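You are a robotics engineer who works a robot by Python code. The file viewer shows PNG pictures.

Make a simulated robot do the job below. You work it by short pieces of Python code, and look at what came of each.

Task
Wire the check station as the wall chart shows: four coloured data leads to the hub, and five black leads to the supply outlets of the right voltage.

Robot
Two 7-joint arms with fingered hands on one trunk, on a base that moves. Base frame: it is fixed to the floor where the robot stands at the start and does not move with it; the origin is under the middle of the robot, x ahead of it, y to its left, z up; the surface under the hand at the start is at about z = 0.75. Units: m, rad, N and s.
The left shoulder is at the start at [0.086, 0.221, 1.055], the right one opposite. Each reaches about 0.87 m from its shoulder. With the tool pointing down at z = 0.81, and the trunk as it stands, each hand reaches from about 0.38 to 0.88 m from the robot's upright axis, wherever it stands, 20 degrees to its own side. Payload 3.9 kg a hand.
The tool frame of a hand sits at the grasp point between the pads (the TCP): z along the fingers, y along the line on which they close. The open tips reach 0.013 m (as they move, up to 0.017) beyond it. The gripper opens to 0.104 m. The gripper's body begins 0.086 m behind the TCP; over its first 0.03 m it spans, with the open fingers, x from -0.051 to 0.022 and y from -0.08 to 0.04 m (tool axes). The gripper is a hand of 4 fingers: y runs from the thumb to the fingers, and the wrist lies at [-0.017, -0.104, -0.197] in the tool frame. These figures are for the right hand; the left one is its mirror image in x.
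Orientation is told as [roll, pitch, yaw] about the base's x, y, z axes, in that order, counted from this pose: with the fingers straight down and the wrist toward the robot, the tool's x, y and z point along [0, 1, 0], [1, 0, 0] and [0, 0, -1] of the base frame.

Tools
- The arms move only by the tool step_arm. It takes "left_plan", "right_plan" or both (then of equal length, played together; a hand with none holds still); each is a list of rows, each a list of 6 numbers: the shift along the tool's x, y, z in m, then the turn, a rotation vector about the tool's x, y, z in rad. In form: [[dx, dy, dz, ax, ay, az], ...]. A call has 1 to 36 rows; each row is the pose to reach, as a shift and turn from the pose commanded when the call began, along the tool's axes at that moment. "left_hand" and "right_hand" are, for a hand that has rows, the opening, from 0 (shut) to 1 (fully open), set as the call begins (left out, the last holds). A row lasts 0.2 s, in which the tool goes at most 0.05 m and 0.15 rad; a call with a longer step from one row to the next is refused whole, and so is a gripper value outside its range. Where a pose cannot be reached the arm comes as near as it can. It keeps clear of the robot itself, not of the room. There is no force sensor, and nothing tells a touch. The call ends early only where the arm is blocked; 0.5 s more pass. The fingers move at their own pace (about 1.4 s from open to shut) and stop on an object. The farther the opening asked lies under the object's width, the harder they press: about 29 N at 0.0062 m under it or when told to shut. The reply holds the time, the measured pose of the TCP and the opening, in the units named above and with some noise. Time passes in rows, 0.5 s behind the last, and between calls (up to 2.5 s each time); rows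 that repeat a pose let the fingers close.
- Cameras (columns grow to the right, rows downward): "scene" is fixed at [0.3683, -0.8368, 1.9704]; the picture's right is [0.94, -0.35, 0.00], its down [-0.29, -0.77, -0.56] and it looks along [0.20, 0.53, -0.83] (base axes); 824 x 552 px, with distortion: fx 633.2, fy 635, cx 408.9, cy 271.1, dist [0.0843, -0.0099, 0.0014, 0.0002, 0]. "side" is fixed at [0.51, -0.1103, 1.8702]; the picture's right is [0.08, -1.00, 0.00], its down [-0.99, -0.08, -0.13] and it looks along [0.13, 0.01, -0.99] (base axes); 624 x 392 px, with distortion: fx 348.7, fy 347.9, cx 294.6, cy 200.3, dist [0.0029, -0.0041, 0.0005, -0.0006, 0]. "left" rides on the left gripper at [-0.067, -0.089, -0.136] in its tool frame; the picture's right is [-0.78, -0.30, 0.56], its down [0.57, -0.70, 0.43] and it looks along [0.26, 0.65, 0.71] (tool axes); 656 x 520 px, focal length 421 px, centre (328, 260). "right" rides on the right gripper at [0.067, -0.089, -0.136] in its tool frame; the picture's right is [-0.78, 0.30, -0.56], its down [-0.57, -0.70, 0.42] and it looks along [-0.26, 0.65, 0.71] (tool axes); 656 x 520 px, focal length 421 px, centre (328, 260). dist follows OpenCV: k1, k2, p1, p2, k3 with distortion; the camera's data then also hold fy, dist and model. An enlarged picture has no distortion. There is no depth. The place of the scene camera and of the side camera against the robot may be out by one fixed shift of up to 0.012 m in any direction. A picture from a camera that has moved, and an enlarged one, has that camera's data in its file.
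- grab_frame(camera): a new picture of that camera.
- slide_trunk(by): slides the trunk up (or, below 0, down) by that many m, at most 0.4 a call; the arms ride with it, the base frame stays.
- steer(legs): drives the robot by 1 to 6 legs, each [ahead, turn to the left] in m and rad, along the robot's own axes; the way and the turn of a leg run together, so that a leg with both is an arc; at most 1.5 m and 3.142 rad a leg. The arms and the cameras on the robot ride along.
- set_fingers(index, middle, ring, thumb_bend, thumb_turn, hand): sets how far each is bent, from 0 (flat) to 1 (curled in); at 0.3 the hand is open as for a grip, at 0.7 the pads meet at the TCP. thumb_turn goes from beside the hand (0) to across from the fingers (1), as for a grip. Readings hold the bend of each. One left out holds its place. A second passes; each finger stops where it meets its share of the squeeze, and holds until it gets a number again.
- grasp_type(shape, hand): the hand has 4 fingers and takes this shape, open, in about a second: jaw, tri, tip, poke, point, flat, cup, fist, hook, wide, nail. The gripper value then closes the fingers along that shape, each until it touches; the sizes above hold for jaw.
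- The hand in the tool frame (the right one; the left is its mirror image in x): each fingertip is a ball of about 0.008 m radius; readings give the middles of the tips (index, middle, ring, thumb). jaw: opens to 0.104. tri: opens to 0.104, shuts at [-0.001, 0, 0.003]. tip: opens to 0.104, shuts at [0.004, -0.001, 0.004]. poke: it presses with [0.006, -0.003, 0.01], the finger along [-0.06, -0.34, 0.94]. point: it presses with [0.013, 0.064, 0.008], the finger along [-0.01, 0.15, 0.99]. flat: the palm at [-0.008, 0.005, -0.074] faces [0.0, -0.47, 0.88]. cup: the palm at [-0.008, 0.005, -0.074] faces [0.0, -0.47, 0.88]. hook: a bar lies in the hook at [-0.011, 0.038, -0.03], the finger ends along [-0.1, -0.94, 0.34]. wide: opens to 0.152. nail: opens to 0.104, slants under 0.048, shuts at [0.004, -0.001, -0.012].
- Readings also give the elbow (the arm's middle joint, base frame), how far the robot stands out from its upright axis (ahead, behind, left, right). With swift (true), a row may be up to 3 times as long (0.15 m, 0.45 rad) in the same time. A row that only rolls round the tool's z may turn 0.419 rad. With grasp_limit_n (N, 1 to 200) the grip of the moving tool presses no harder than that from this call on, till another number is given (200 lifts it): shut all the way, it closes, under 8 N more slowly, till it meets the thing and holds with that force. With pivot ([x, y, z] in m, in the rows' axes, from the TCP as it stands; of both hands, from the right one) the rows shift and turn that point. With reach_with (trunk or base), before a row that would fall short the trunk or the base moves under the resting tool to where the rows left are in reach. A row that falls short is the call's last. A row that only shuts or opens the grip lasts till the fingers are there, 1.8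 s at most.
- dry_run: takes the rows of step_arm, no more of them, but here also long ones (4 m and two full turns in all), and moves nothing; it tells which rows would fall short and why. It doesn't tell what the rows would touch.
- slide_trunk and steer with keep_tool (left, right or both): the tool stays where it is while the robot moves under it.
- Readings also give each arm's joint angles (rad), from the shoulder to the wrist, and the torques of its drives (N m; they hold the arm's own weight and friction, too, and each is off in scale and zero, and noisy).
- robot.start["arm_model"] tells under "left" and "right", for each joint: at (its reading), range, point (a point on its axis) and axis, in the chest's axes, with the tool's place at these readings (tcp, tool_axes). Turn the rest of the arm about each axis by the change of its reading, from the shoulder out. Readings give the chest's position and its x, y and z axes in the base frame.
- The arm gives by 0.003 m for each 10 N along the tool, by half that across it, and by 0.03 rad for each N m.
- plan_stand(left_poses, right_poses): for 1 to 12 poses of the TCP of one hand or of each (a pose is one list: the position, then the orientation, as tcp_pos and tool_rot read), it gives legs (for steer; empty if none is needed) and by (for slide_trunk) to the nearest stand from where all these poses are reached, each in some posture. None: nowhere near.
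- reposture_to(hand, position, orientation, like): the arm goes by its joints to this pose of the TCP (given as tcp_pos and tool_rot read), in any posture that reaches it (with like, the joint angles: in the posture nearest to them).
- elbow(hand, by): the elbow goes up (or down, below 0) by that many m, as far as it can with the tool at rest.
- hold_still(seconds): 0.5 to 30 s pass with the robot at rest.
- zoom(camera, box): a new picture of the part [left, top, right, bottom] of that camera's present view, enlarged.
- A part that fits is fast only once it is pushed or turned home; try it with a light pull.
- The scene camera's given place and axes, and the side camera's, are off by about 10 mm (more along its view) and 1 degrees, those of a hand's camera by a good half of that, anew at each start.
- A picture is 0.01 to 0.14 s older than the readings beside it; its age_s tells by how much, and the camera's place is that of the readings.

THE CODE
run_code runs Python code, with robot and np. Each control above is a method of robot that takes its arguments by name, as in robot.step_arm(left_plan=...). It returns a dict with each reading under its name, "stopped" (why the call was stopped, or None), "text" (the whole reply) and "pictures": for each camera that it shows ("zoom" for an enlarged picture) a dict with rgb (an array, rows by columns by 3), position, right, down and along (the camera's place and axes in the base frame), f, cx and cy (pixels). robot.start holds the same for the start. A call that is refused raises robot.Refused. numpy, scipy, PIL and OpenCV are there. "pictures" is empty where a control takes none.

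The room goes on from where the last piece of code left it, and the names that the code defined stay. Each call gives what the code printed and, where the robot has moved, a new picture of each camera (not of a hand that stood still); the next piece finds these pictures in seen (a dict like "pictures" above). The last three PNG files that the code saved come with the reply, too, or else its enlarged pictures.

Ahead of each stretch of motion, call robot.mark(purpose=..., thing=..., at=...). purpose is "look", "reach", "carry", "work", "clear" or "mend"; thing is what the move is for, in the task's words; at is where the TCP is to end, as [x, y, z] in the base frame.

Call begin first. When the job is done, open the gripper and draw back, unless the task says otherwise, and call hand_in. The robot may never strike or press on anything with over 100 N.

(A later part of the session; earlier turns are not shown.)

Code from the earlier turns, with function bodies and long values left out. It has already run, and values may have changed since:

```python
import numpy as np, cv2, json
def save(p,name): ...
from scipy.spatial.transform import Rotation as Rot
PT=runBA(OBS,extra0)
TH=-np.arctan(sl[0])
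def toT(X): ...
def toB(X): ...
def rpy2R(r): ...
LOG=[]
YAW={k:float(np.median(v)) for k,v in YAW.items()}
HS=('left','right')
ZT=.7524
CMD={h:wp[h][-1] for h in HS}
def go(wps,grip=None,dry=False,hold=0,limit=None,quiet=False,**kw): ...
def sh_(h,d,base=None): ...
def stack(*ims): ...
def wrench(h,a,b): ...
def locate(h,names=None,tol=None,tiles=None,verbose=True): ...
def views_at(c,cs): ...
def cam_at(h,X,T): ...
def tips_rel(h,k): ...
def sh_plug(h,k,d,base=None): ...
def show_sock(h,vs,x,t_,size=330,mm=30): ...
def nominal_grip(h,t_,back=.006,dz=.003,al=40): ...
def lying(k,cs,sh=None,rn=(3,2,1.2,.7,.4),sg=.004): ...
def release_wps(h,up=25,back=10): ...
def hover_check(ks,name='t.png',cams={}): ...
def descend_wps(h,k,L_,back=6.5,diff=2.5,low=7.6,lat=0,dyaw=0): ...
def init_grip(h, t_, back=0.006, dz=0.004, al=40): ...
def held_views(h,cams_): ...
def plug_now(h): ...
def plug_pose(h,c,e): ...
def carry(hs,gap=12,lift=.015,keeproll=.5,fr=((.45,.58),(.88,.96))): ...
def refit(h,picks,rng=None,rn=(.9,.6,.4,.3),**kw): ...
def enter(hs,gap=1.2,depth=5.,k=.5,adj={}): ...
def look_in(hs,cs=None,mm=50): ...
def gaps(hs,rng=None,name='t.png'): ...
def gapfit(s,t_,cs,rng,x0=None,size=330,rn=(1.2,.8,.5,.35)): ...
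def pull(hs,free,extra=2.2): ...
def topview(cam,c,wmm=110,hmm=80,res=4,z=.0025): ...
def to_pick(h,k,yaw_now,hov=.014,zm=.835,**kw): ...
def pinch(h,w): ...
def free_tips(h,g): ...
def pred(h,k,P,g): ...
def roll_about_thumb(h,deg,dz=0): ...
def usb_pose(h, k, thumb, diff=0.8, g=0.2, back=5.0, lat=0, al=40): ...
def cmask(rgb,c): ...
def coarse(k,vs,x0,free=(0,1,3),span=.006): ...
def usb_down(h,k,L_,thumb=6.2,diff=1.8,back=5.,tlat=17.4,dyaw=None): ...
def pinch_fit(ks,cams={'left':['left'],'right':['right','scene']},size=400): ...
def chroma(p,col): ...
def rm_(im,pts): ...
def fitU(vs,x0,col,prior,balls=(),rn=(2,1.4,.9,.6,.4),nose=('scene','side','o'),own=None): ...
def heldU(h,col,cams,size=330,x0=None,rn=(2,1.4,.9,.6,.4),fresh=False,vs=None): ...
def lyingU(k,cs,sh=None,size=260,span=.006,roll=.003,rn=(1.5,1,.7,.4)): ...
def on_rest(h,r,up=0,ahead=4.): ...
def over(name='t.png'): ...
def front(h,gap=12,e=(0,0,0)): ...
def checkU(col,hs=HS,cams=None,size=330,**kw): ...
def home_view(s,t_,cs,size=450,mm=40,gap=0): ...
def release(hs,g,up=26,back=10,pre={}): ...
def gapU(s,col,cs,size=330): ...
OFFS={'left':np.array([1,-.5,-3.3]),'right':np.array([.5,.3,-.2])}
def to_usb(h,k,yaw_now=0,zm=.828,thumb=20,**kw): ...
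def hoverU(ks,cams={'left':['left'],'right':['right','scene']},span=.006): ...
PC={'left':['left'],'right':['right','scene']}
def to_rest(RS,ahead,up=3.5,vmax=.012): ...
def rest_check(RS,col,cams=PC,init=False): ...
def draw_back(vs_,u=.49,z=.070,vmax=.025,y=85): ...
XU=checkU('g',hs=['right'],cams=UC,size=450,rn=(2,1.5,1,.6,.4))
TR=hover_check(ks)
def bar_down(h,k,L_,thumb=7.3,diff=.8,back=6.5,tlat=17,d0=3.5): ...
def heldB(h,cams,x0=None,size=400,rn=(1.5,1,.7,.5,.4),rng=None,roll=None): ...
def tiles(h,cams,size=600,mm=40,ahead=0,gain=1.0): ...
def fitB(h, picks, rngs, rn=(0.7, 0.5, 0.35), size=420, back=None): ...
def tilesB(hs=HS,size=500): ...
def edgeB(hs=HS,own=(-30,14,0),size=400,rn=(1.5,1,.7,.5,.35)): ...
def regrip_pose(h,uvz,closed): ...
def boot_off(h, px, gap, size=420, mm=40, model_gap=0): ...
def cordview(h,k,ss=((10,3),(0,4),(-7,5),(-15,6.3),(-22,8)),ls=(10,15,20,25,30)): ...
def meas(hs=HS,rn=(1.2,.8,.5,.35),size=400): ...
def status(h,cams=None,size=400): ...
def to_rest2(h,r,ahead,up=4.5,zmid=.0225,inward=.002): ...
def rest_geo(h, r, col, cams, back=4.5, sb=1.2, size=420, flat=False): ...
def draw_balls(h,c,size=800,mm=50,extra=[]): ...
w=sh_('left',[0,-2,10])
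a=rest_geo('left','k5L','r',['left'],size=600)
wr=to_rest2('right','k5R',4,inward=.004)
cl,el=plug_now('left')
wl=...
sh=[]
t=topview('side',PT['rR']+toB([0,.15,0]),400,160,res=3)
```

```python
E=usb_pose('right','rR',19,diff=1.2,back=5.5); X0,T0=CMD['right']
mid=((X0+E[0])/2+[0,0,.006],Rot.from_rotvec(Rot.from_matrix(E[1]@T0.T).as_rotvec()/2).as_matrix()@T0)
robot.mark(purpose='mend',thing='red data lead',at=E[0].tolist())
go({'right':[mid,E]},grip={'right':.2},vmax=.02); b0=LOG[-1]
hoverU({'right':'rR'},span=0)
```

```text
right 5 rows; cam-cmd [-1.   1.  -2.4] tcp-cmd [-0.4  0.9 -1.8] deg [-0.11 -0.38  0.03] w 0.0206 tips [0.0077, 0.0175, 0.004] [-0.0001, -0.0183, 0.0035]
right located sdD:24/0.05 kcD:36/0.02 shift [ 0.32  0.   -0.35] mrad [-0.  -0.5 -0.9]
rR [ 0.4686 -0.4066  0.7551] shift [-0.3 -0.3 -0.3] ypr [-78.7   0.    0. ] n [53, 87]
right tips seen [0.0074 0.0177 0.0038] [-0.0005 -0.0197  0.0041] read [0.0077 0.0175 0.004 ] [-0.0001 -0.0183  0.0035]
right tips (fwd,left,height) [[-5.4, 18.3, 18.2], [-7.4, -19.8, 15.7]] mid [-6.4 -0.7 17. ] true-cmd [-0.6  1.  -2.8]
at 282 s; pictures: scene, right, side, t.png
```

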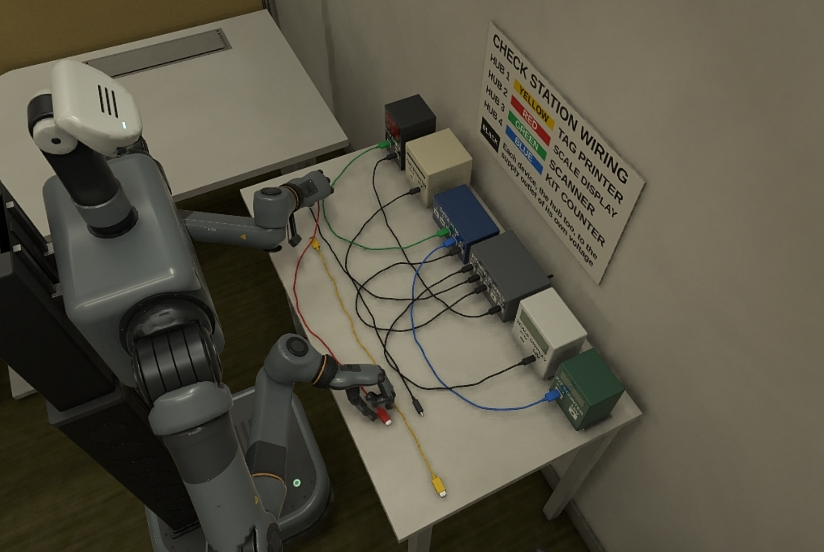

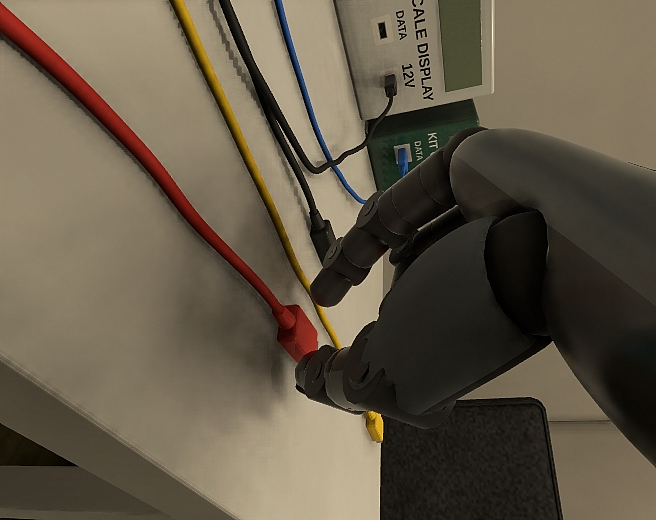

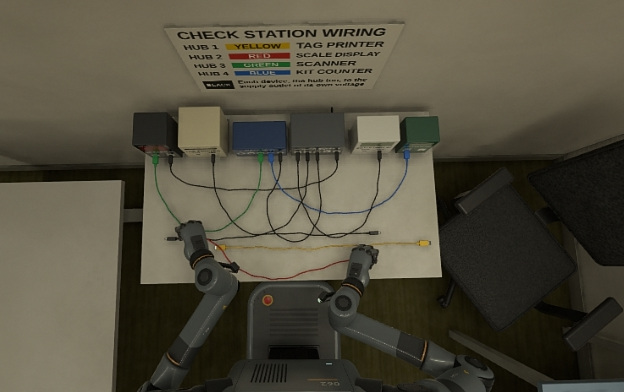

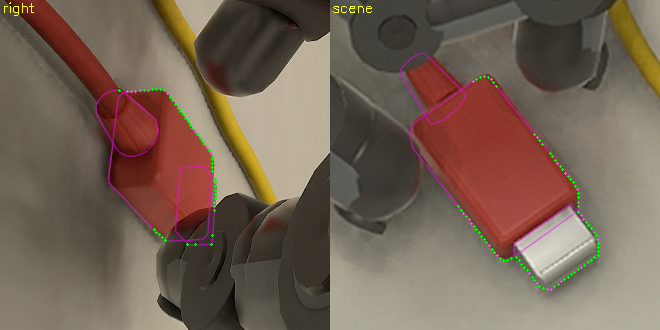

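```python
for h in ['right','left']:
  for r in LOG:
    if (100<r['clock']<137 or 164<r['clock']<172 or 264<r['clock']<270):
        X=np.array(r[h+'_tcp_pos']); T=rpy2R(r[h+'_tool_rot']); tp=np.array(r[h+'_fingertips'])[[0,3]]; W=tp@T.T+X
        if W[:,2].min()-ZT<.026: print(h,r['clock'],'up',np.round(T[2],3),'tips h',np.round((W[:,2]-ZT)*1000,1),'w',r[h+'_width'],np.round(tp*1000,1).tolist(),'tq',r[h+'_joint torques'][:4])
save(np.zeros((10,10,3),np.uint8),'t.png')
```

```text
w 0.007 [[7.4, 11.8, 5.8], [-1.9, -12.9, 3.6]] tq [9.51, 4.44, 5.96, 3.17]
right 104.9 up [-0.594  0.257 -0.762] tips h [11.6 10.8] w 0.0223 [[8.5, 18.1, 4.1], [-2.6, -17.3, 1.8]] tq [9.02, 4.13, 5.47, 3.91]
right 105.9 up [-0.598  0.258 -0.759] tips h [12.4 10.1] w 0.0219 [[8.5, 17.6, 4.2], [-1.2, -19.9, 2.1]] tq [7.18, 2.53, 4.02, 4.01]
right 106.8 up [-0.617  0.175 -0.767] tips h [10.4 10.5] w 0.0208 [[8.5, 17.6, 4.2], [0.1, -18.9, 2.5]] tq [7.74, 2.53, 4.49, 4.45]
right 108.8 up [-0.609  0.18  -0.772] tips h [ 9.1 11.8] w 0.0105 [[7.3, 13.2, 4.3], [-2.1, -13.0, 2.2]] tq [9.43, 3.83, 5.72, 3.61]
right 109.9 up [-0.612  0.174 -0.771] tips h [18.9 22.6] w 0.009 [[7.6, 8.8, 3.7], [-1.0, -9.5, 1.7]] tq [11.24, 4.64, 7.2, 3.67]
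right 111.0 up [-0.612  0.174 -0.771] tips h [16.5 16.6] w 0.0185 [[7.9, 17.5, 4.8], [-0.6, -19.1, 3.2]] tq [11.22, 5.38, 7.15, 3.81]
right 112.0 up [-0.625  0.133 -0.769] tips h [ 8.7 10.7] w 0.0232 [[8.1, 18.9, 4.4], [-0.5, -20.1, 2.1]] tq [10.74, 4.44, 6.11, 3.32]
right 113.2 up [-0.641  0.095 -0.762] tips h [ 8.  12.6] w 0.0154 [[7.7, 14.4, 4.0], [-0.2, -11.6, 1.4]] tq [6.26, 1.67, 3.23, 3.62]
right 121.2 up [-0.617  0.178 -0.766] tips h [19.1 18.3] w 0.0234 [[7.9, 16.6, 4.4], [-0.4, -23.3, 2.9]] tq [11.25, 4.85, 7.16, 3.61]
right 122.3 up [-0.622  0.169 -0.765] tips h [ 9.8 10.9] w 0.0219 [[7.9, 16.6, 4.4], [-1.8, -21.0, 2.5]] tq [9.62, 4.48, 6.16, 3.03]
right 123.8 up [-0.621  0.172 -0.765] tips h [ 9.3 11.7] w 0.0129 [[8.3, 15.0, 4.5], [-0.7, -12.5, 2.5]] tq [8.54, 5.0, 5.59, 3.25]
right 124.8 up [-0.621  0.169 -0.765] tips h [17.7 19.6] w 0.0128 [[8.1, 14.3, 4.8], [-0.1, -13.7, 2.8]] tq [10.82, 5.22, 7.24, 3.84]
right 129.4 up [-0.574  0.201 -0.794] tips h [23.9 25.9] w 0.0119 [[8.1, 14.3, 4.8], [-1.8, -14.2, 2.3]] tq [6.99, 3.69, 5.46, 5.35]
right 130.7 up [-0.574  0.203 -0.794] tips h [20.5 21.6] w 0.0126 [[8.1, 14.3, 4.8], [-0.8, -13.0, 2.8]] tq [6.78, 4.05, 5.08, 4.95]
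right 132.7 up [-0.575  0.203 -0.792] tips h [13.  13.5] w 0.0113 [[8.2, 13.5, 4.1], [-0.8, -13.2, 3.2]] tq [6.87, 3.55, 5.15, 5.47]
right 133.8 up [-0.575  0.203 -0.792] tips h [13.6 15.5] w 0.0121 [[7.8, 12.3, 3.5], [-2.1, -11.1, 2.2]] tq [7.3, 3.56, 5.39, 5.49]
right 135.1 up [-0.576  0.204 -0.792] tips h [13.5 15.4] w 0.0121 [[7.8, 12.3, 3.5], [-2.1, -11.1, 2.2]] tq [7.23, 3.62, 5.36, 5.57]
right 165.7 up [-0.611  0.193 -0.768] tips h [19.6 21. ] w 0.0204 [[8.1, 16.8, 5.0], [-1.3, -18.4, 1.8]] tq [9.69, 7.81, 7.16, 2.94]
right 166.7 up [-0.613  0.196 -0.766] tips h [8.6 9.8] w 0.0196 [[8.1, 16.8, 5.0], [-1.8, -18.2, 2.4]] tq [8.36, 5.88, 5.63, 2.13]
right 168.0 up [-0.611  0.197 -0.767] tips h [ 8.6 10.4] w 0.0124 [[7.7, 12.6, 4.4], [-2.0, -15.3, 2.6]] tq [7.6, 6.44, 5.62, 2.31]
right 170.7 up [-0.608  0.218 -0.764] tips h [21.1 22.3] w 0.0115 [[7.7, 12.6, 4.4], [-2.0, -15.3, 2.6]] tq [7.46, 7.61, 6.33, 3.0]
right 171.6 up [-0.607  0.22  -0.763] tips h [19.9 21. ] w 0.0119 [[7.7, 12.6, 4.4], [-2.0, -15.3, 2.6]] tq [6.87, 7.32, 5.5, 3.31]
right 264.4 up [-0.611  0.195 -0.768] tips h [17.7 16.9] w 0.022 [[8.5, 17.7, 4.4], [-0.1, -18.4, 3.1]] tq [3.3, 2.51, 3.26, 7.45]
right 265.2 up [-0.624  0.146 -0.768] tips h [7.7 9.5] w 0.0223 [[8.5, 17.7, 4.4], [-1.2, -19.2, 3.0]] tq [2.29, 2.09, 2.79, 5.93]
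right 266.5 up [-0.623  0.152 -0.767] tips h [ 7.9 10.6] w 0.0149 [[8.0, 14.4, 4.7], [0.0, -14.4, 2.0]] tq [1.05, 1.96, 1.68, 5.54]
right 268.5 up [-0.625  0.152 -0.765] tips h [ 8.  10.7] w 0.0142 [[8.0, 14.4, 4.7], [0.0, -14.4, 2.0]] tq [1.67, 1.85, 1.85, 5.84]
right 269.3 up [-0.625  0.152 -0.765] tips h [ 8.  10.7] w 0.0142 [[8.0, 14.4, 4.7], [0.0, -14.4, 2.0]] tq [1.41, 1.67, 1.89, 5.64]
left 101.0 up [ 0.613  0.191 -0.766] tips h [21.5 19.3] w 0.0237 [[-8.3, 18.3, 3.9], [-0.1, -20.8, 3.6]] tq [11.9, 5.2, 6.17, 4.88]
left 101.9 up [ 0.624  0.146 -0.767] tips h [9.9 9.6] w 0.0238 [[-8.3, 18.3, 3.9], [-0.1, -20.8, 3.6]] tq [10.99, 4.6, 5.51, 4.47]
left 103.8 up [ 0.623  0.149 -0.768] tips h [ 9.9 14.8] w 0.0108 [[-7.4, 9.3, 3.3], [2.5, -9.0, 1.4]] tq [9.04, 3.41, 3.5, 3.21]
left 104.9 up [ 0.594  0.233 -0.77 ] tips h [17.5 16.6] w 0.018 [[-7.5, 16.1, 4.4], [1.2, -15.9, 2.7]] tq [12.25, 5.04, 5.44, 4.46]
left 105.9 up [ 0.595  0.236 -0.768] tips h [10.5 10.2] w 0.0208 [[-8.0, 17.2, 4.2], [2.1, -16.8, 2.0]] tq [9.53, 4.64, 4.34, 3.82]
left 106.8 up [ 0.606  0.198 -0.77 ] tips h [9.5 9.6] w 0.0207 [[-8.0, 17.2, 4.2], [0.6, -17.5, 2.0]] tq [9.03, 3.86, 3.63, 2.71]
left 108.8 up [ 0.607  0.202 -0.769] tips h [7.9 9.5] w 0.0125 [[-7.9, 11.6, 3.7], [2.2, -13.4, 3.1]] tq [8.85, 4.71, 4.4, 3.87]
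left 109.9 up [ 0.605  0.199 -0.771] tips h [18.1 17.1] w 0.0112 [[-7.7, 12.4, 4.0], [0.0, -16.2, 4.0]] tq [11.88, 5.12, 5.58, 4.92]
left 111.0 up [ 0.605  0.199 -0.771] tips h [17.5 16.8] w 0.0114 [[-8.8, 11.9, 3.5], [0.0, -16.2, 4.0]] tq [11.83, 4.86, 5.93, 5.34]
left 112.0 up [ 0.605  0.199 -0.771] tips h [17.2 19.1] w 0.0105 [[-8.0, 12.9, 5.2], [1.5, -14.8, 3.1]] tq [11.96, 4.56, 5.02, 4.76]
left 113.2 up [ 0.605  0.201 -0.771] tips h [17.3 19.1] w 0.0105 [[-8.0, 12.9, 5.2], [1.5, -14.8, 3.1]] tq [11.75, 5.46, 5.58, 4.99]
left 114.9 up [ 0.605  0.199 -0.771] tips h [17.7 19.6] w 0.0105 [[-8.0, 12.9, 5.2], [1.5, -14.8, 3.1]] tq [11.9, 4.79, 5.94, 4.98]
left 115.8 up [ 0.605  0.199 -0.771] tips h [17.7 19.6] w 0.0105 [[-8.0, 12.9, 5.2], [1.5, -14.8, 3.1]] tq [11.99, 4.61, 5.88, 5.05]
left 118.5 up [ 0.605  0.199 -0.771] tips h [17.6 19.5] w 0.0105 [[-8.0, 12.9, 5.2], [1.5, -14.8, 3.1]] tq [11.36, 5.2, 6.02, 4.88]
left 119.4 up [ 0.605  0.199 -0.771] tips h [17.6 19.5] w 0.0105 [[-8.0, 12.9, 5.2], [1.5, -14.8, 3.1]] tq [11.73, 5.24, 5.66, 5.11]
left 121.2 up [ 0.605  0.199 -0.771] tips h [17.6 19.5] w 0.0105 [[-8.0, 12.9, 5.2], [1.5, -14.8, 3.1]] tq [12.24, 5.04, 5.27, 4.78]
left 122.3 up [ 0.605  0.199 -0.771] tips h [17.8 19.7] w 0.0105 [[-8.0, 12.9, 5.2], [1.5, -14.8, 3.1]] tq [11.64, 4.73, 5.66, 5.03]
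left 123.8 up [ 0.605  0.199 -0.771] tips h [17.8 19.7] w 0.0105 [[-8.0, 12.9, 5.2], [1.5, -14.8, 3.1]] tq [11.42, 5.27, 5.84, 5.1]
left 124.8 up [ 0.605  0.199 -0.771] tips h [17.7 19.6] w 0.0105 [[-8.0, 12.9, 5.2], [1.5, -14.8, 3.1]] tq [11.95, 5.71, 5.63, 5.23]
left 129.4 up [ 0.616  0.172 -0.769] tips h [18.2 18.7] w 0.0249 [[-8.3, 19.2, 4.5], [0.1, -19.9, 1.8]] tq [10.08, 4.23, 4.87, 5.55]
left 130.7 up [ 0.609  0.193 -0.77 ] tips h [14.4 14.1] w 0.0249 [[-8.3, 19.2, 4.5], [0.1, -19.9, 1.8]] tq [10.98, 3.94, 5.38, 5.51]
left 132.7 up [ 0.607  0.207 -0.768] tips h [10.9  9.2] w 0.0224 [[-8.3, 19.2, 4.5], [0.9, -20.3, 3.4]] tq [8.36, 2.95, 2.56, 3.74]
left 133.8 up [ 0.627  0.145 -0.766] tips h [11.  11.5] w 0.0237 [[-8.3, 19.2, 4.5], [-0.5, -19.9, 2.8]] tq [9.17, 2.15, 2.92, 4.16]
left 135.1 up [ 0.627  0.132 -0.768] tips h [10.1 12.4] w 0.0149 [[-8.0, 14.9, 2.8], [0.4, -12.7, 1.9]] tq [8.73, 2.82, 3.16, 3.83]
left 165.7 up [ 0.616  0.172 -0.769] tips h [20.3 21.2] w 0.0222 [[-7.9, 16.6, 3.8], [1.1, -19.7, 1.7]] tq [12.67, 1.62, 3.97, 5.93]
left 166.7 up [ 0.617  0.174 -0.768] tips h [10.5 10.2] w 0.0205 [[-8.0, 18.8, 3.5], [1.2, -17.9, 2.9]] tq [10.93, 0.8, 3.51, 4.4]
left 168.0 up [ 0.615  0.179 -0.768] tips h [7.6 9.7] w 0.01 [[-7.7, 12.5, 5.1], [0.8, -13.8, 3.0]] tq [9.12, 0.5, 2.52, 4.41]
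left 170.7 up [ 0.605  0.186 -0.774] tips h [24.9 26.4] w 0.0091 [[-6.7, 6.6, 2.7], [0.2, -10.1, 2.2]] tq [8.6, 1.14, 3.62, 5.28]
left 264.4 up [ 0.615  0.174 -0.769] tips h [20.7 19.7] w 0.0207 [[-7.9, 16.8, 3.7], [-0.2, -18.7, 3.2]] tq [2.92, 3.7, 3.31, 6.92]
left 265.2 up [ 0.625  0.149 -0.766] tips h [ 9.2 10.1] w 0.0207 [[-7.9, 16.8, 3.7], [1.4, -19.5, 3.0]] tq [1.4, 2.79, 0.68, 3.36]
left 266.5 up [ 0.622  0.153 -0.768] tips h [7.  9.6] w 0.0126 [[-8.9, 14.7, 4.1], [1.1, -13.1, 3.2]] tq [-0.24, 3.46, 1.14, 3.0]
left 268.5 up [ 0.617  0.186 -0.765] tips h [22.6 23.8] w 0.0107 [[-7.6, 13.7, 5.2], [0.1, -14.2, 3.1]] tq [5.54, 3.94, 3.47, 6.75]
left 269.3 up [ 0.616  0.188 -0.765] tips h [17.  18.1] w 0.0108 [[-7.6, 13.7, 5.2], [0.1, -14.2, 3.1]] tq [5.47, 3.14, 2.4, 5.53]
at 282 s; pictures: t.png
```

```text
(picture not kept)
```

```python
wr=usb_down('right','rR',TR['right'],thumb=5.6,diff=2.3,back=4.5,tlat=18.6)[1:]
print('up',np.round(wr[0][1][2],3))
robot.mark(purpose='mend',thing='red data lead',at=wr[-1][0].tolist())
go({'right':wr},vmax=.004,ease=False)
locate('right',verbose=False); L_=tips_rel('right','rR'); F=wrench('right',b0,LOG[-1])[0]; print('F',np.round(F,1))
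save(cordview('right','rR',ss=()),'t.png')
```

```text
right dyaw 0.6 roll -0.3 move [  2.1   1.2 -10.1]
up [-0.615  0.181 -0.767]
right 3 rows; cam-cmd [ 0.8  0.1 -0.2] tcp-cmd [1.1 0.  0.8] deg [ 0.   -0.56 -0.16] w 0.0206 tips [0.0077, 0.0175, 0.004] [-0.0015, -0.0183, 0.0028]
right tips seen [0.0074 0.0177 0.0037] [-0.002  -0.0186  0.0027] read [0.0077 0.0175 0.004 ] [-0.0015 -0.0183  0.0028]
right tips (fwd,left,height) [[-2.7, 21.2, 11.1], [-4.0, -16.3, 10.7]] mid [-3.3  2.4 10.9] true-cmd [1.1 0.4 0.2]
F [ 1.4 -0.6 -4.4]
at 283 s; pictures: scene, right, side, t.png
```

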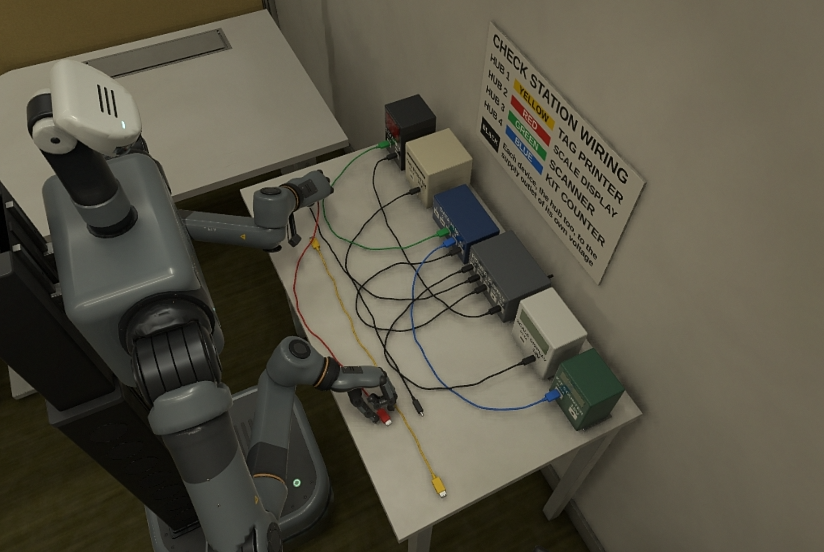

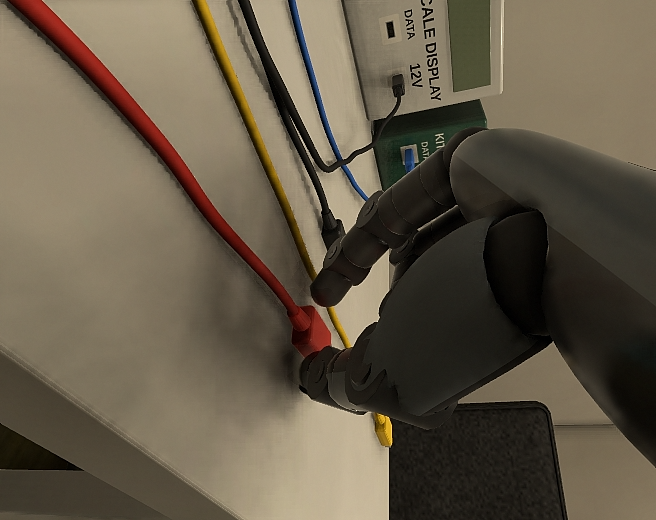

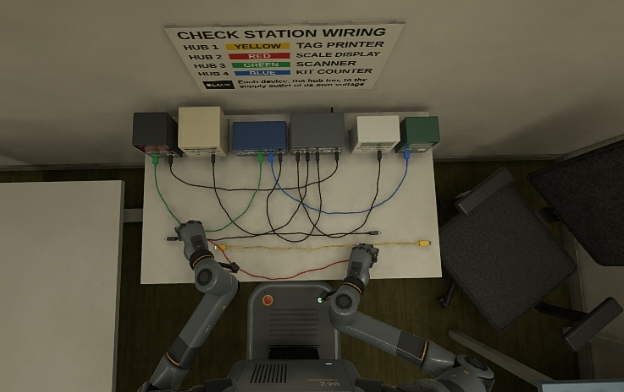

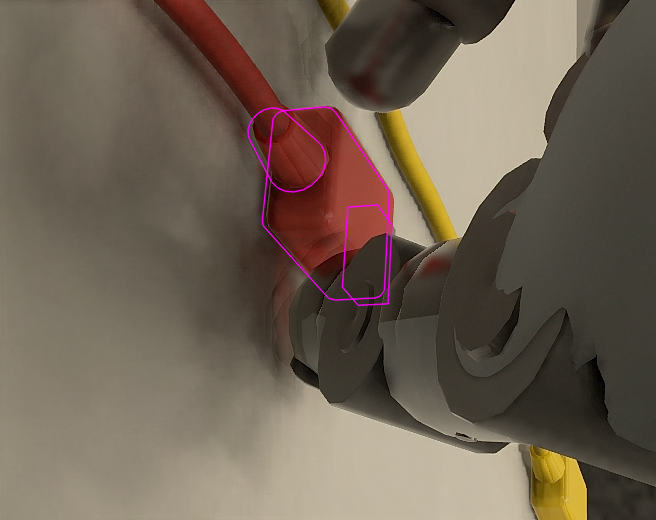

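```python
w=sh_plug('right','rR',[-.5,-1.6,-1.4])
robot.mark(purpose='mend',thing='red data lead',at=w[0].tolist())
go({'right':[w]},grip={'right':0},limit=5,hold=2)
locate('right',verbose=False)
XU.update(checkU('r',hs=['right'],cams=PC,fresh=True,size=420))
a=rest_geo('right',None,'r',['right','scene'],back=5,size=500); save(a,'t.png'); print('height',round((XU['right'][2]-ZT)*1000,1))
```

```text
right 2 rows; cam-cmd [1.6 0.7 0.5] tcp-cmd [2.6 1.4 0.5] deg [-0.04 -1.02 -0.04] w 0.0083 tips [0.0079, 0.0142, 0.0052] [-0.0025, -0.0132, 0.0032]
right nose-socket [-325.83  -33.86  -36.  ] ypr [-77.4   1.2  -0.3] tips in plug [[-3.0, 14.9, 4.1], [-3.0, -14.4, 6.4]] n [39, 70]
right tips seen [0.0073 0.0139 0.0051] [-0.0019 -0.0137  0.0038] read [0.0079 0.0142 0.0052] [-0.0025 -0.0132  0.0032]
   ypr [-78.1   0.5  -0.9] tips in plug [[-3.1, 14.6, 4.2], [-3.2, -14.6, 4.9]] F [-0.5 -0.7 -7. ]
height 4.4
at 285 s; pictures: scene, right, side, t.png
```

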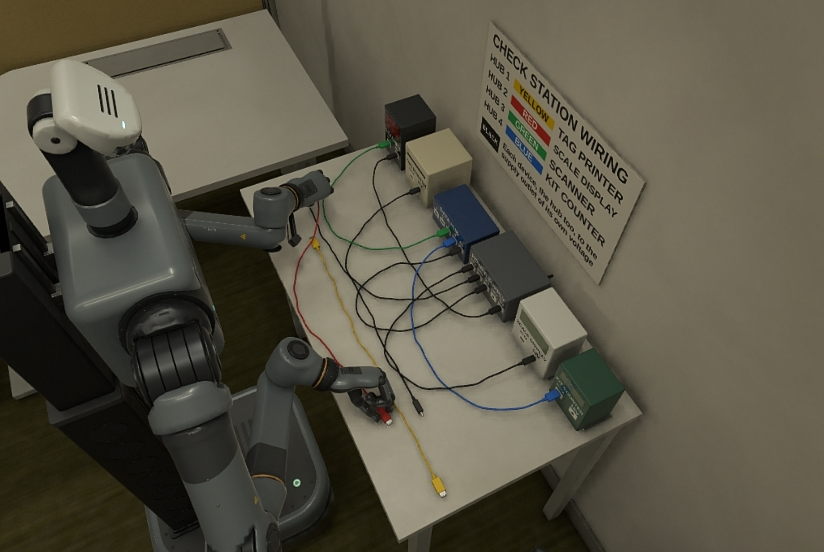

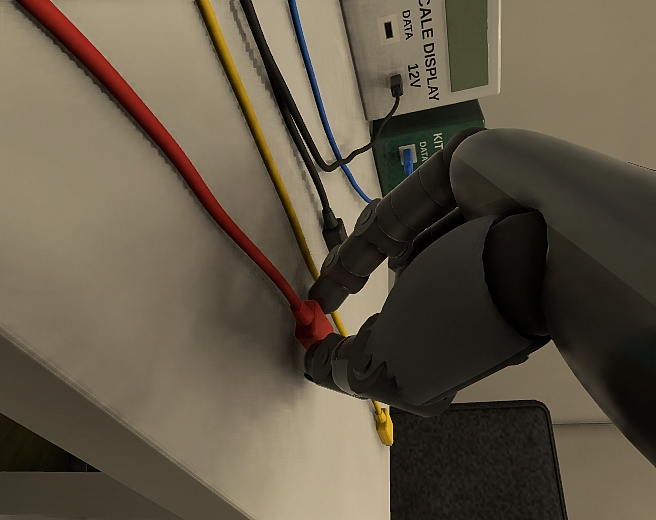

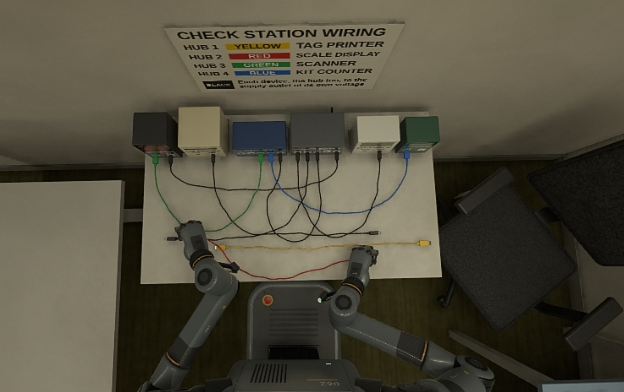

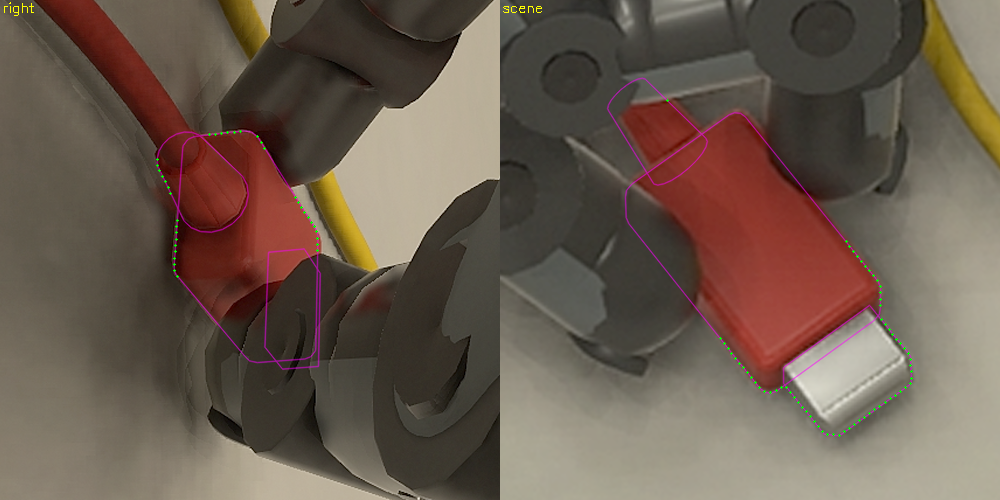

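```python
wr=to_rest2('right','k5R',1.5,inward=.002,up=4)
robot.mark(purpose='carry',thing='red data lead',at=wr[-1][0].tolist())
go({'right':wr},vmax=.011)
locate('right',verbose=False)
save(rest_geo('right','k5R','r',['right','scene'],back=3.5,size=600),'t.png')
```

```text
right 10 rows; cam-cmd [-0.1 -1.1 -0.9] tcp-cmd [-1.1 -0.7 -1.9] deg [ 0.2  -0.39  0.46] w 0.0113 tips [0.0076, 0.0143, 0.0038] [-0.0019, -0.0144, 0.0034]
right tips seen [0.007  0.014  0.0037] [-0.0019 -0.0145  0.0034] read [0.0076 0.0143 0.0038] [-0.0019 -0.0144  0.0034]
right on rest (fwd,left) [ 2.2 -1.6] above 3.0
   ypr [-87.4  -0.3   0.8] tips in plug [[-2.5, 15.2, 5.3], [-3.1, -14.7, 5.1]] F [ 4.3 -1.  -0.4]
at 287 s; pictures: scene, right, side, t.png
```

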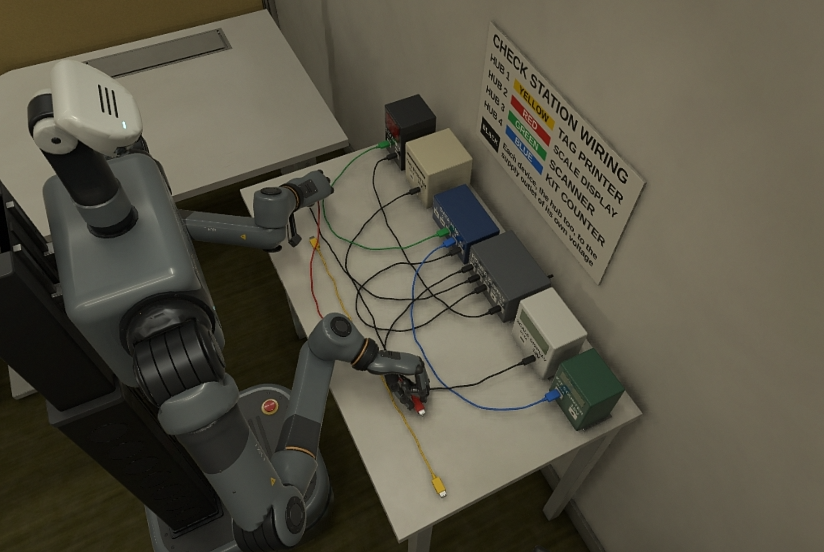

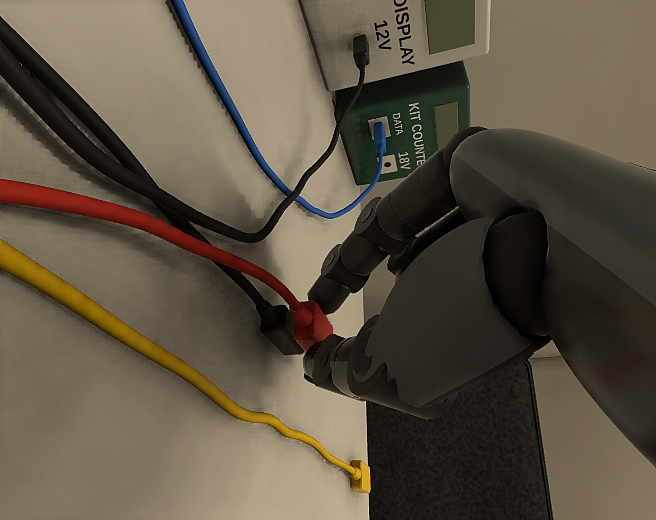

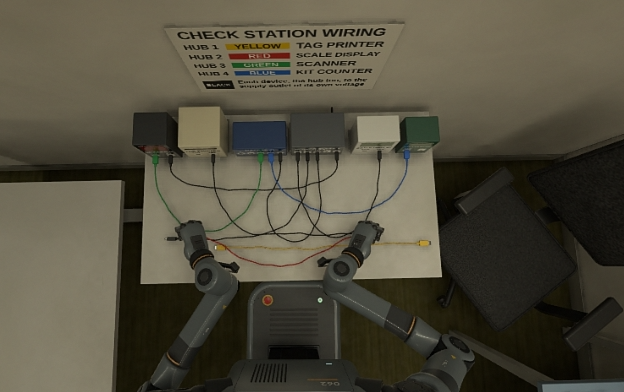

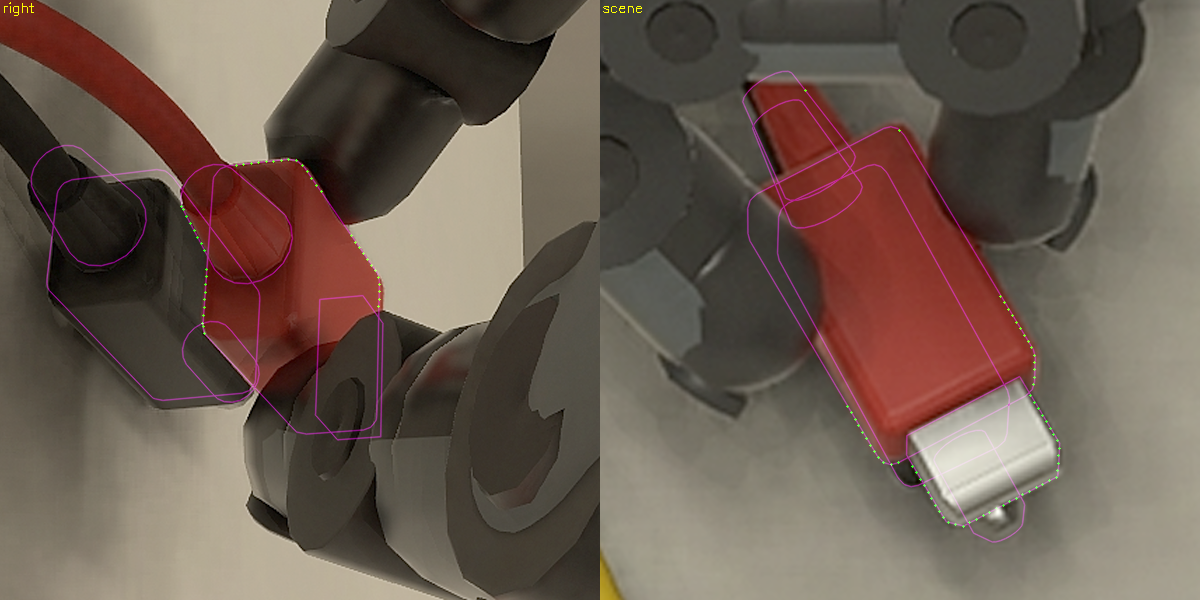

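```python
w1=sh_plug('right','k5R',[0,.8,-3.6]); w2=sh_plug('right','k5R',[0,0,-4.2],w1)
robot.mark(purpose='reach',thing='red data lead',at=w2[0].tolist())
go({'right':[w1]},vmax=.003,ease=False)
go({'right':[w2]},vmax=.002,ease=False,limit=2)
locate('right',verbose=False); save(rest_geo('right','k5R','r',['right','scene'],back=3.5,size=600,flat=True),'t.png')
```

```text
right 2 rows; cam-cmd [ 0.8 -1.2 -2.3] tcp-cmd [ 0.6 -1.  -1.8] deg [ 0.22 -0.38  0.39] w 0.0117 tips [0.0076, 0.0143, 0.0038] [-0.0019, -0.0144, 0.0034]
right 3 rows; cam-cmd [0.2 1.6 0.4] tcp-cmd [ 1.1  0.2 -0.1] deg [ 0.21 -0.53  0.45] w 0.0085 tips [0.0076, 0.0143, 0.0038] [-0.0026, -0.0142, 0.003]
right tips seen [0.0072 0.0143 0.0036] [-0.0026 -0.0148  0.0034] read [0.0076 0.0143 0.0038] [-0.0026 -0.0142  0.003 ]
right on rest (fwd,left) [2.  0.4] above -0.4
   ypr [-86.9  -0.2  -1.4] tips in plug [[-4.0, 15.2, 2.8], [-4.4, -15.5, 1.7]] F [ 3.9 -0.4 -4. ]
at 289 s; pictures: scene, right, side, t.png
```

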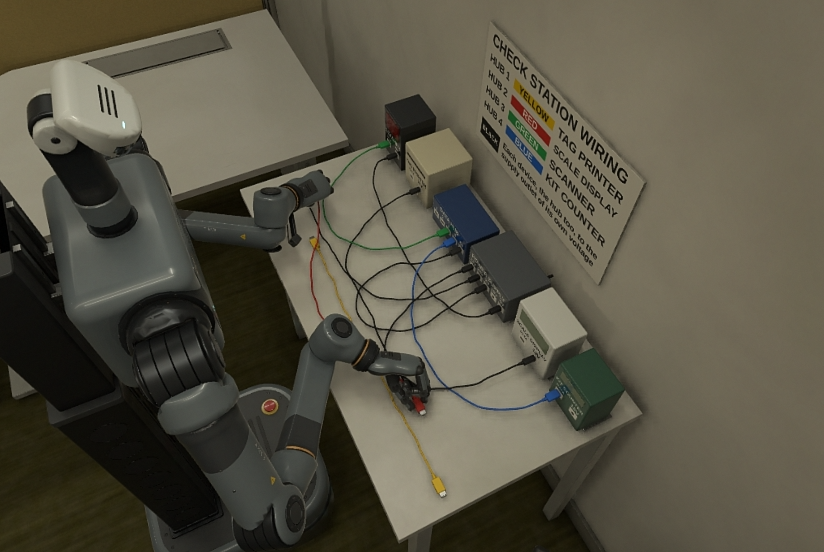

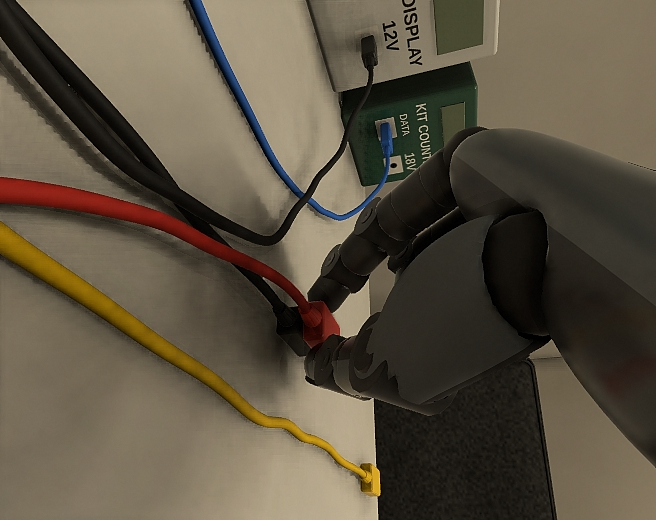

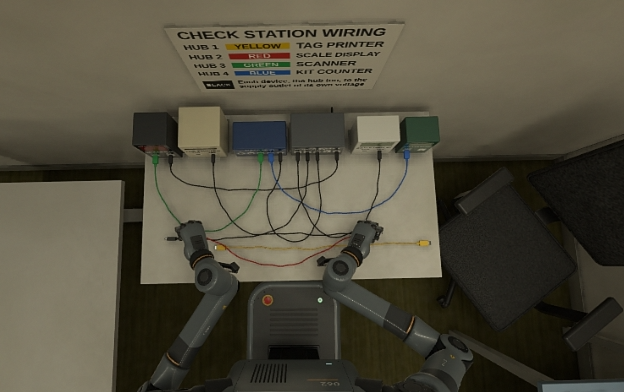

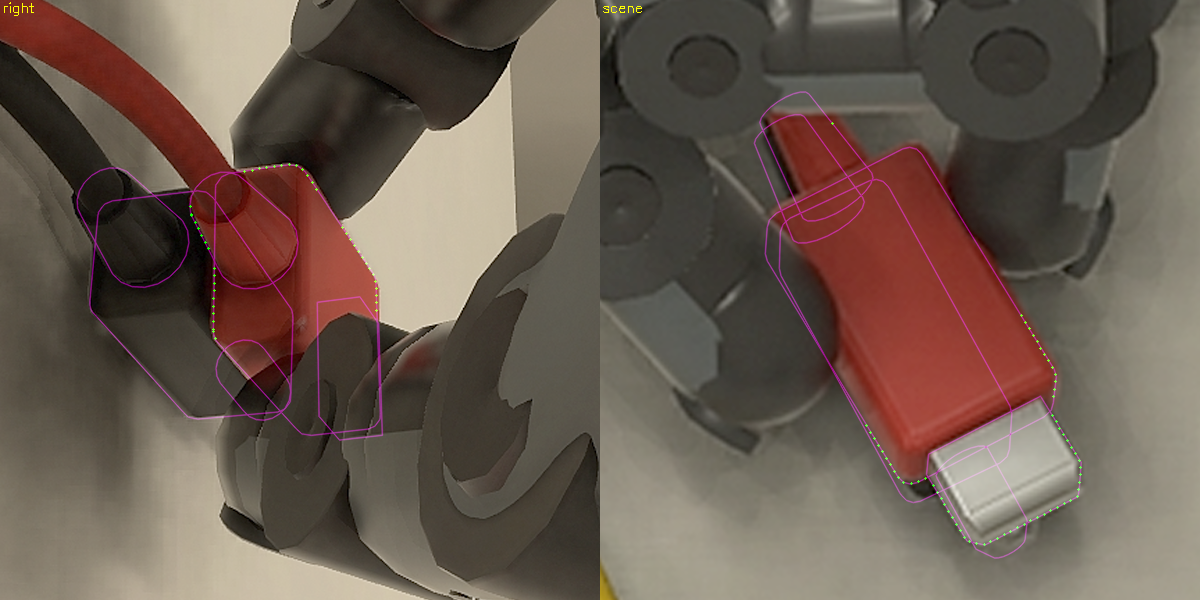

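```python
w=sh_('right',[0,0,-1.8])
robot.mark(purpose='reach',thing='red data lead',at=w[0].tolist())
go({'right':[w]},vmax=.002,ease=False)
go({'right':[CMD['right']]},limit=22,hold=1)
for h in HS: locate(h,verbose=False)
a=rest_geo('right','k5R','r',['right','scene'],back=4,size=420,flat=True)
b=rest_geo('left',None,'r',['left'],back=4.5,size=420)
save(np.hstack([a,b]),'t.png'); over('o.png')
```

```text
right 2 rows; cam-cmd [0.8 1.9 0.3] tcp-cmd [1.  0.8 0.4] deg [ 0.2  -0.53  0.35] w 0.0085 tips [0.0076, 0.0143, 0.0038] [-0.0026, -0.0142, 0.003]
right 2 rows; cam-cmd [ 0.7  2.  -0.2] tcp-cmd [ 1.4  2.1 -0.6] deg [ 0.19 -0.51  0.37] w 0.0084 tips [0.0082, 0.0119, 0.0042] [-0.0049, -0.0126, 0.0029]
right tips seen [0.0072 0.012  0.0037] [-0.0033 -0.0138  0.0044] read [0.0082 0.0119 0.0042] [-0.0049 -0.0126  0.0029]
right on rest (fwd,left) [1.3 0.1] above -0.6
   ypr [-85.3  -0.7  -1.1] tips in plug [[-4.4, 13.8, 0.4], [-3.6, -14.1, -0.0]] F [ 3.4 -0.8 -2.5]
left tips seen [-0.0078  0.012   0.002 ] [ 0.0004 -0.0113  0.0027] read [-0.0083  0.0113  0.0027] [ 0.0004 -0.0105  0.0023]
   ypr [76.9 -0.4  2.9] tips in plug [[-5.0, -12.5, 0.5], [-5.3, 12.1, -1.5]] F [-0.9 -0.6  0.3]
at 291 s; pictures: scene, side, t.png, o.png
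```

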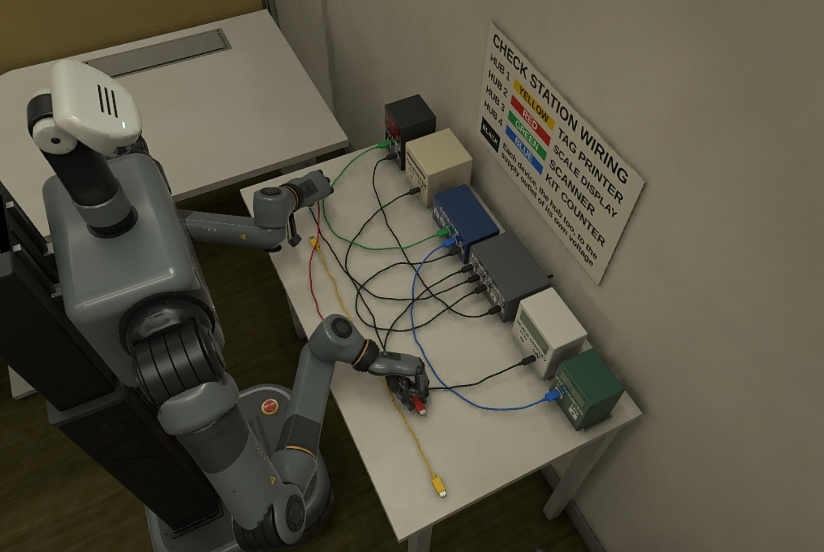

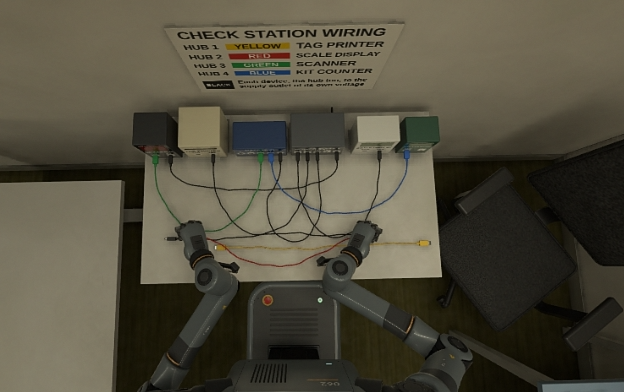

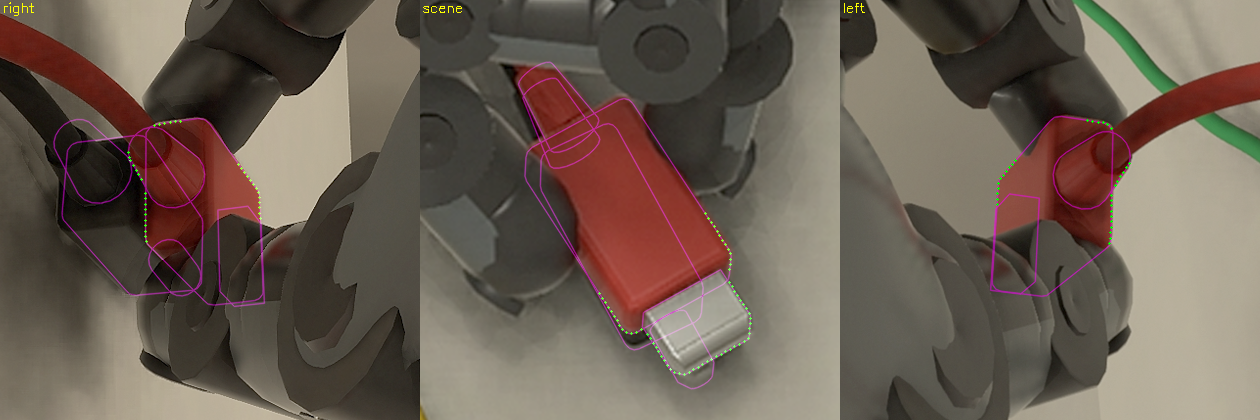

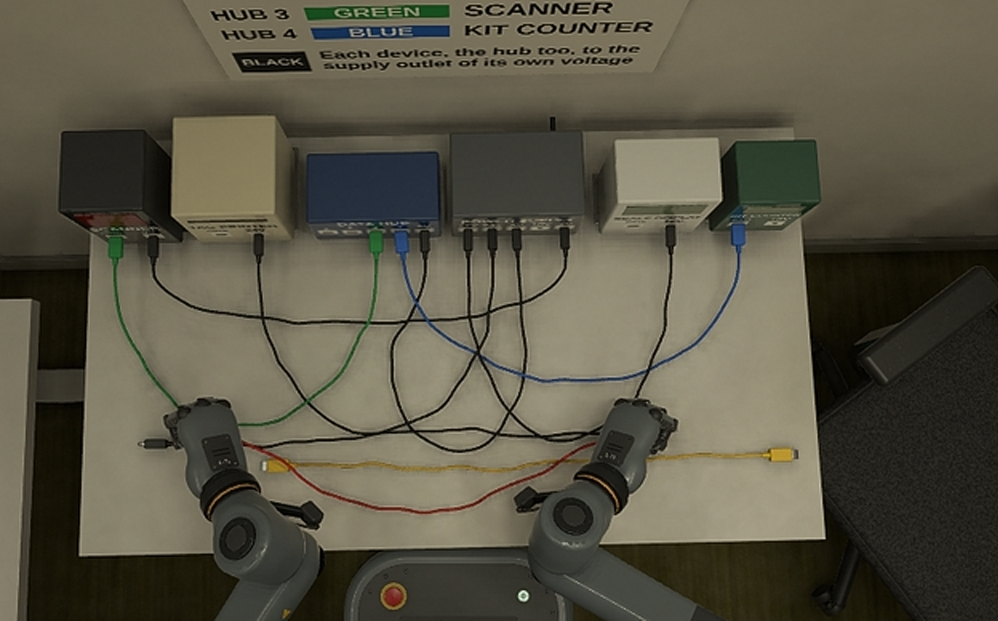

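```python
OFF={h:OFFS[h].copy() for h in HS}
vL=toT(PT['h2'])[1]; vR=toT(PT['sdD'])[1]; cr,er=plug_now('right'); cl,el=plug_now('left')
P_={'left':[([cl[0]+.002,cl[1],ZT+.075],[75,0,2]),([.59,.162,ZT+.110],[68,0,1]),([.665,.085,ZT+.105],[42,0,0]),([.725,vL+.014,ZT+.068],[9,0,0]),([.752,vL+.001,ZT+.048],[1,0,0])],
    'right':[([cr[0]+.001,cr[1],ZT+.045],[-83,0,0]),([.585,-.435,ZT+.100],[-68,0,0]),([.665,-.42,ZT+.100],[-40,0,0]),([.725,vR-.004,ZT+.066],[-8,0,0]),([.752,vR,ZT+.047],[-1,0,0])]}
wp={h:[plug_pose(h,c,np.array(e,float)) for c,e in P_[h]]+[front(h,10)] for h in HS}
r=go(wp,dry=True,vmax=.034)
if 'every row' in r['text']:
    robot.mark(purpose='carry',thing='red data lead',at=wp['left'][-1][0].tolist())
    go(wp,vmax=.034); b0=LOG[-1]
    for h in HS: locate(h,verbose=False)
    save(stack(tiles('left',['left','scene','side','right'],size=400),tiles('right',['right','scene','side','left'],size=400)),'t.png')
```

```text
15 rows; every row is in reach
left 15 rows; cam-cmd [ 1.1  1.3 -2.2] tcp-cmd [ 2.1  2.6 -3.8] deg [-0.19  0.17  0.18] w 0.0079 tips [-0.0076, 0.0097, 0.0036] [-0.0008, -0.0108, 0.0029]
right 15 rows; cam-cmd [-0.8  1.1 -2.1] tcp-cmd [ 0.9  1.  -1.1] deg [-0.13 -0.22  0.26] w 0.0091 tips [0.0078, 0.0126, 0.0042] [0.0019, -0.0136, 0.0023]
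code190:5: RuntimeWarning: invalid value encountered in divide
  im=cv2.warpAffine(p['rgb'],M,(size,size),flags=cv2.INTER_CUBIC).astype(np.float32); hi=np.percentile(im,97); im=(np.clip(im/hi,0,1)**.6*255).astype(np.uint8)
code190:5: RuntimeWarning: invalid value encountered in cast
  im=cv2.warpAffine(p['rgb'],M,(size,size),flags=cv2.INTER_CUBIC).astype(np.float32); hi=np.percentile(im,97); im=(np.clip(im/hi,0,1)**.6*255).astype(np.uint8)
at 294 s; pictures: scene, right, left, side, t.png
```

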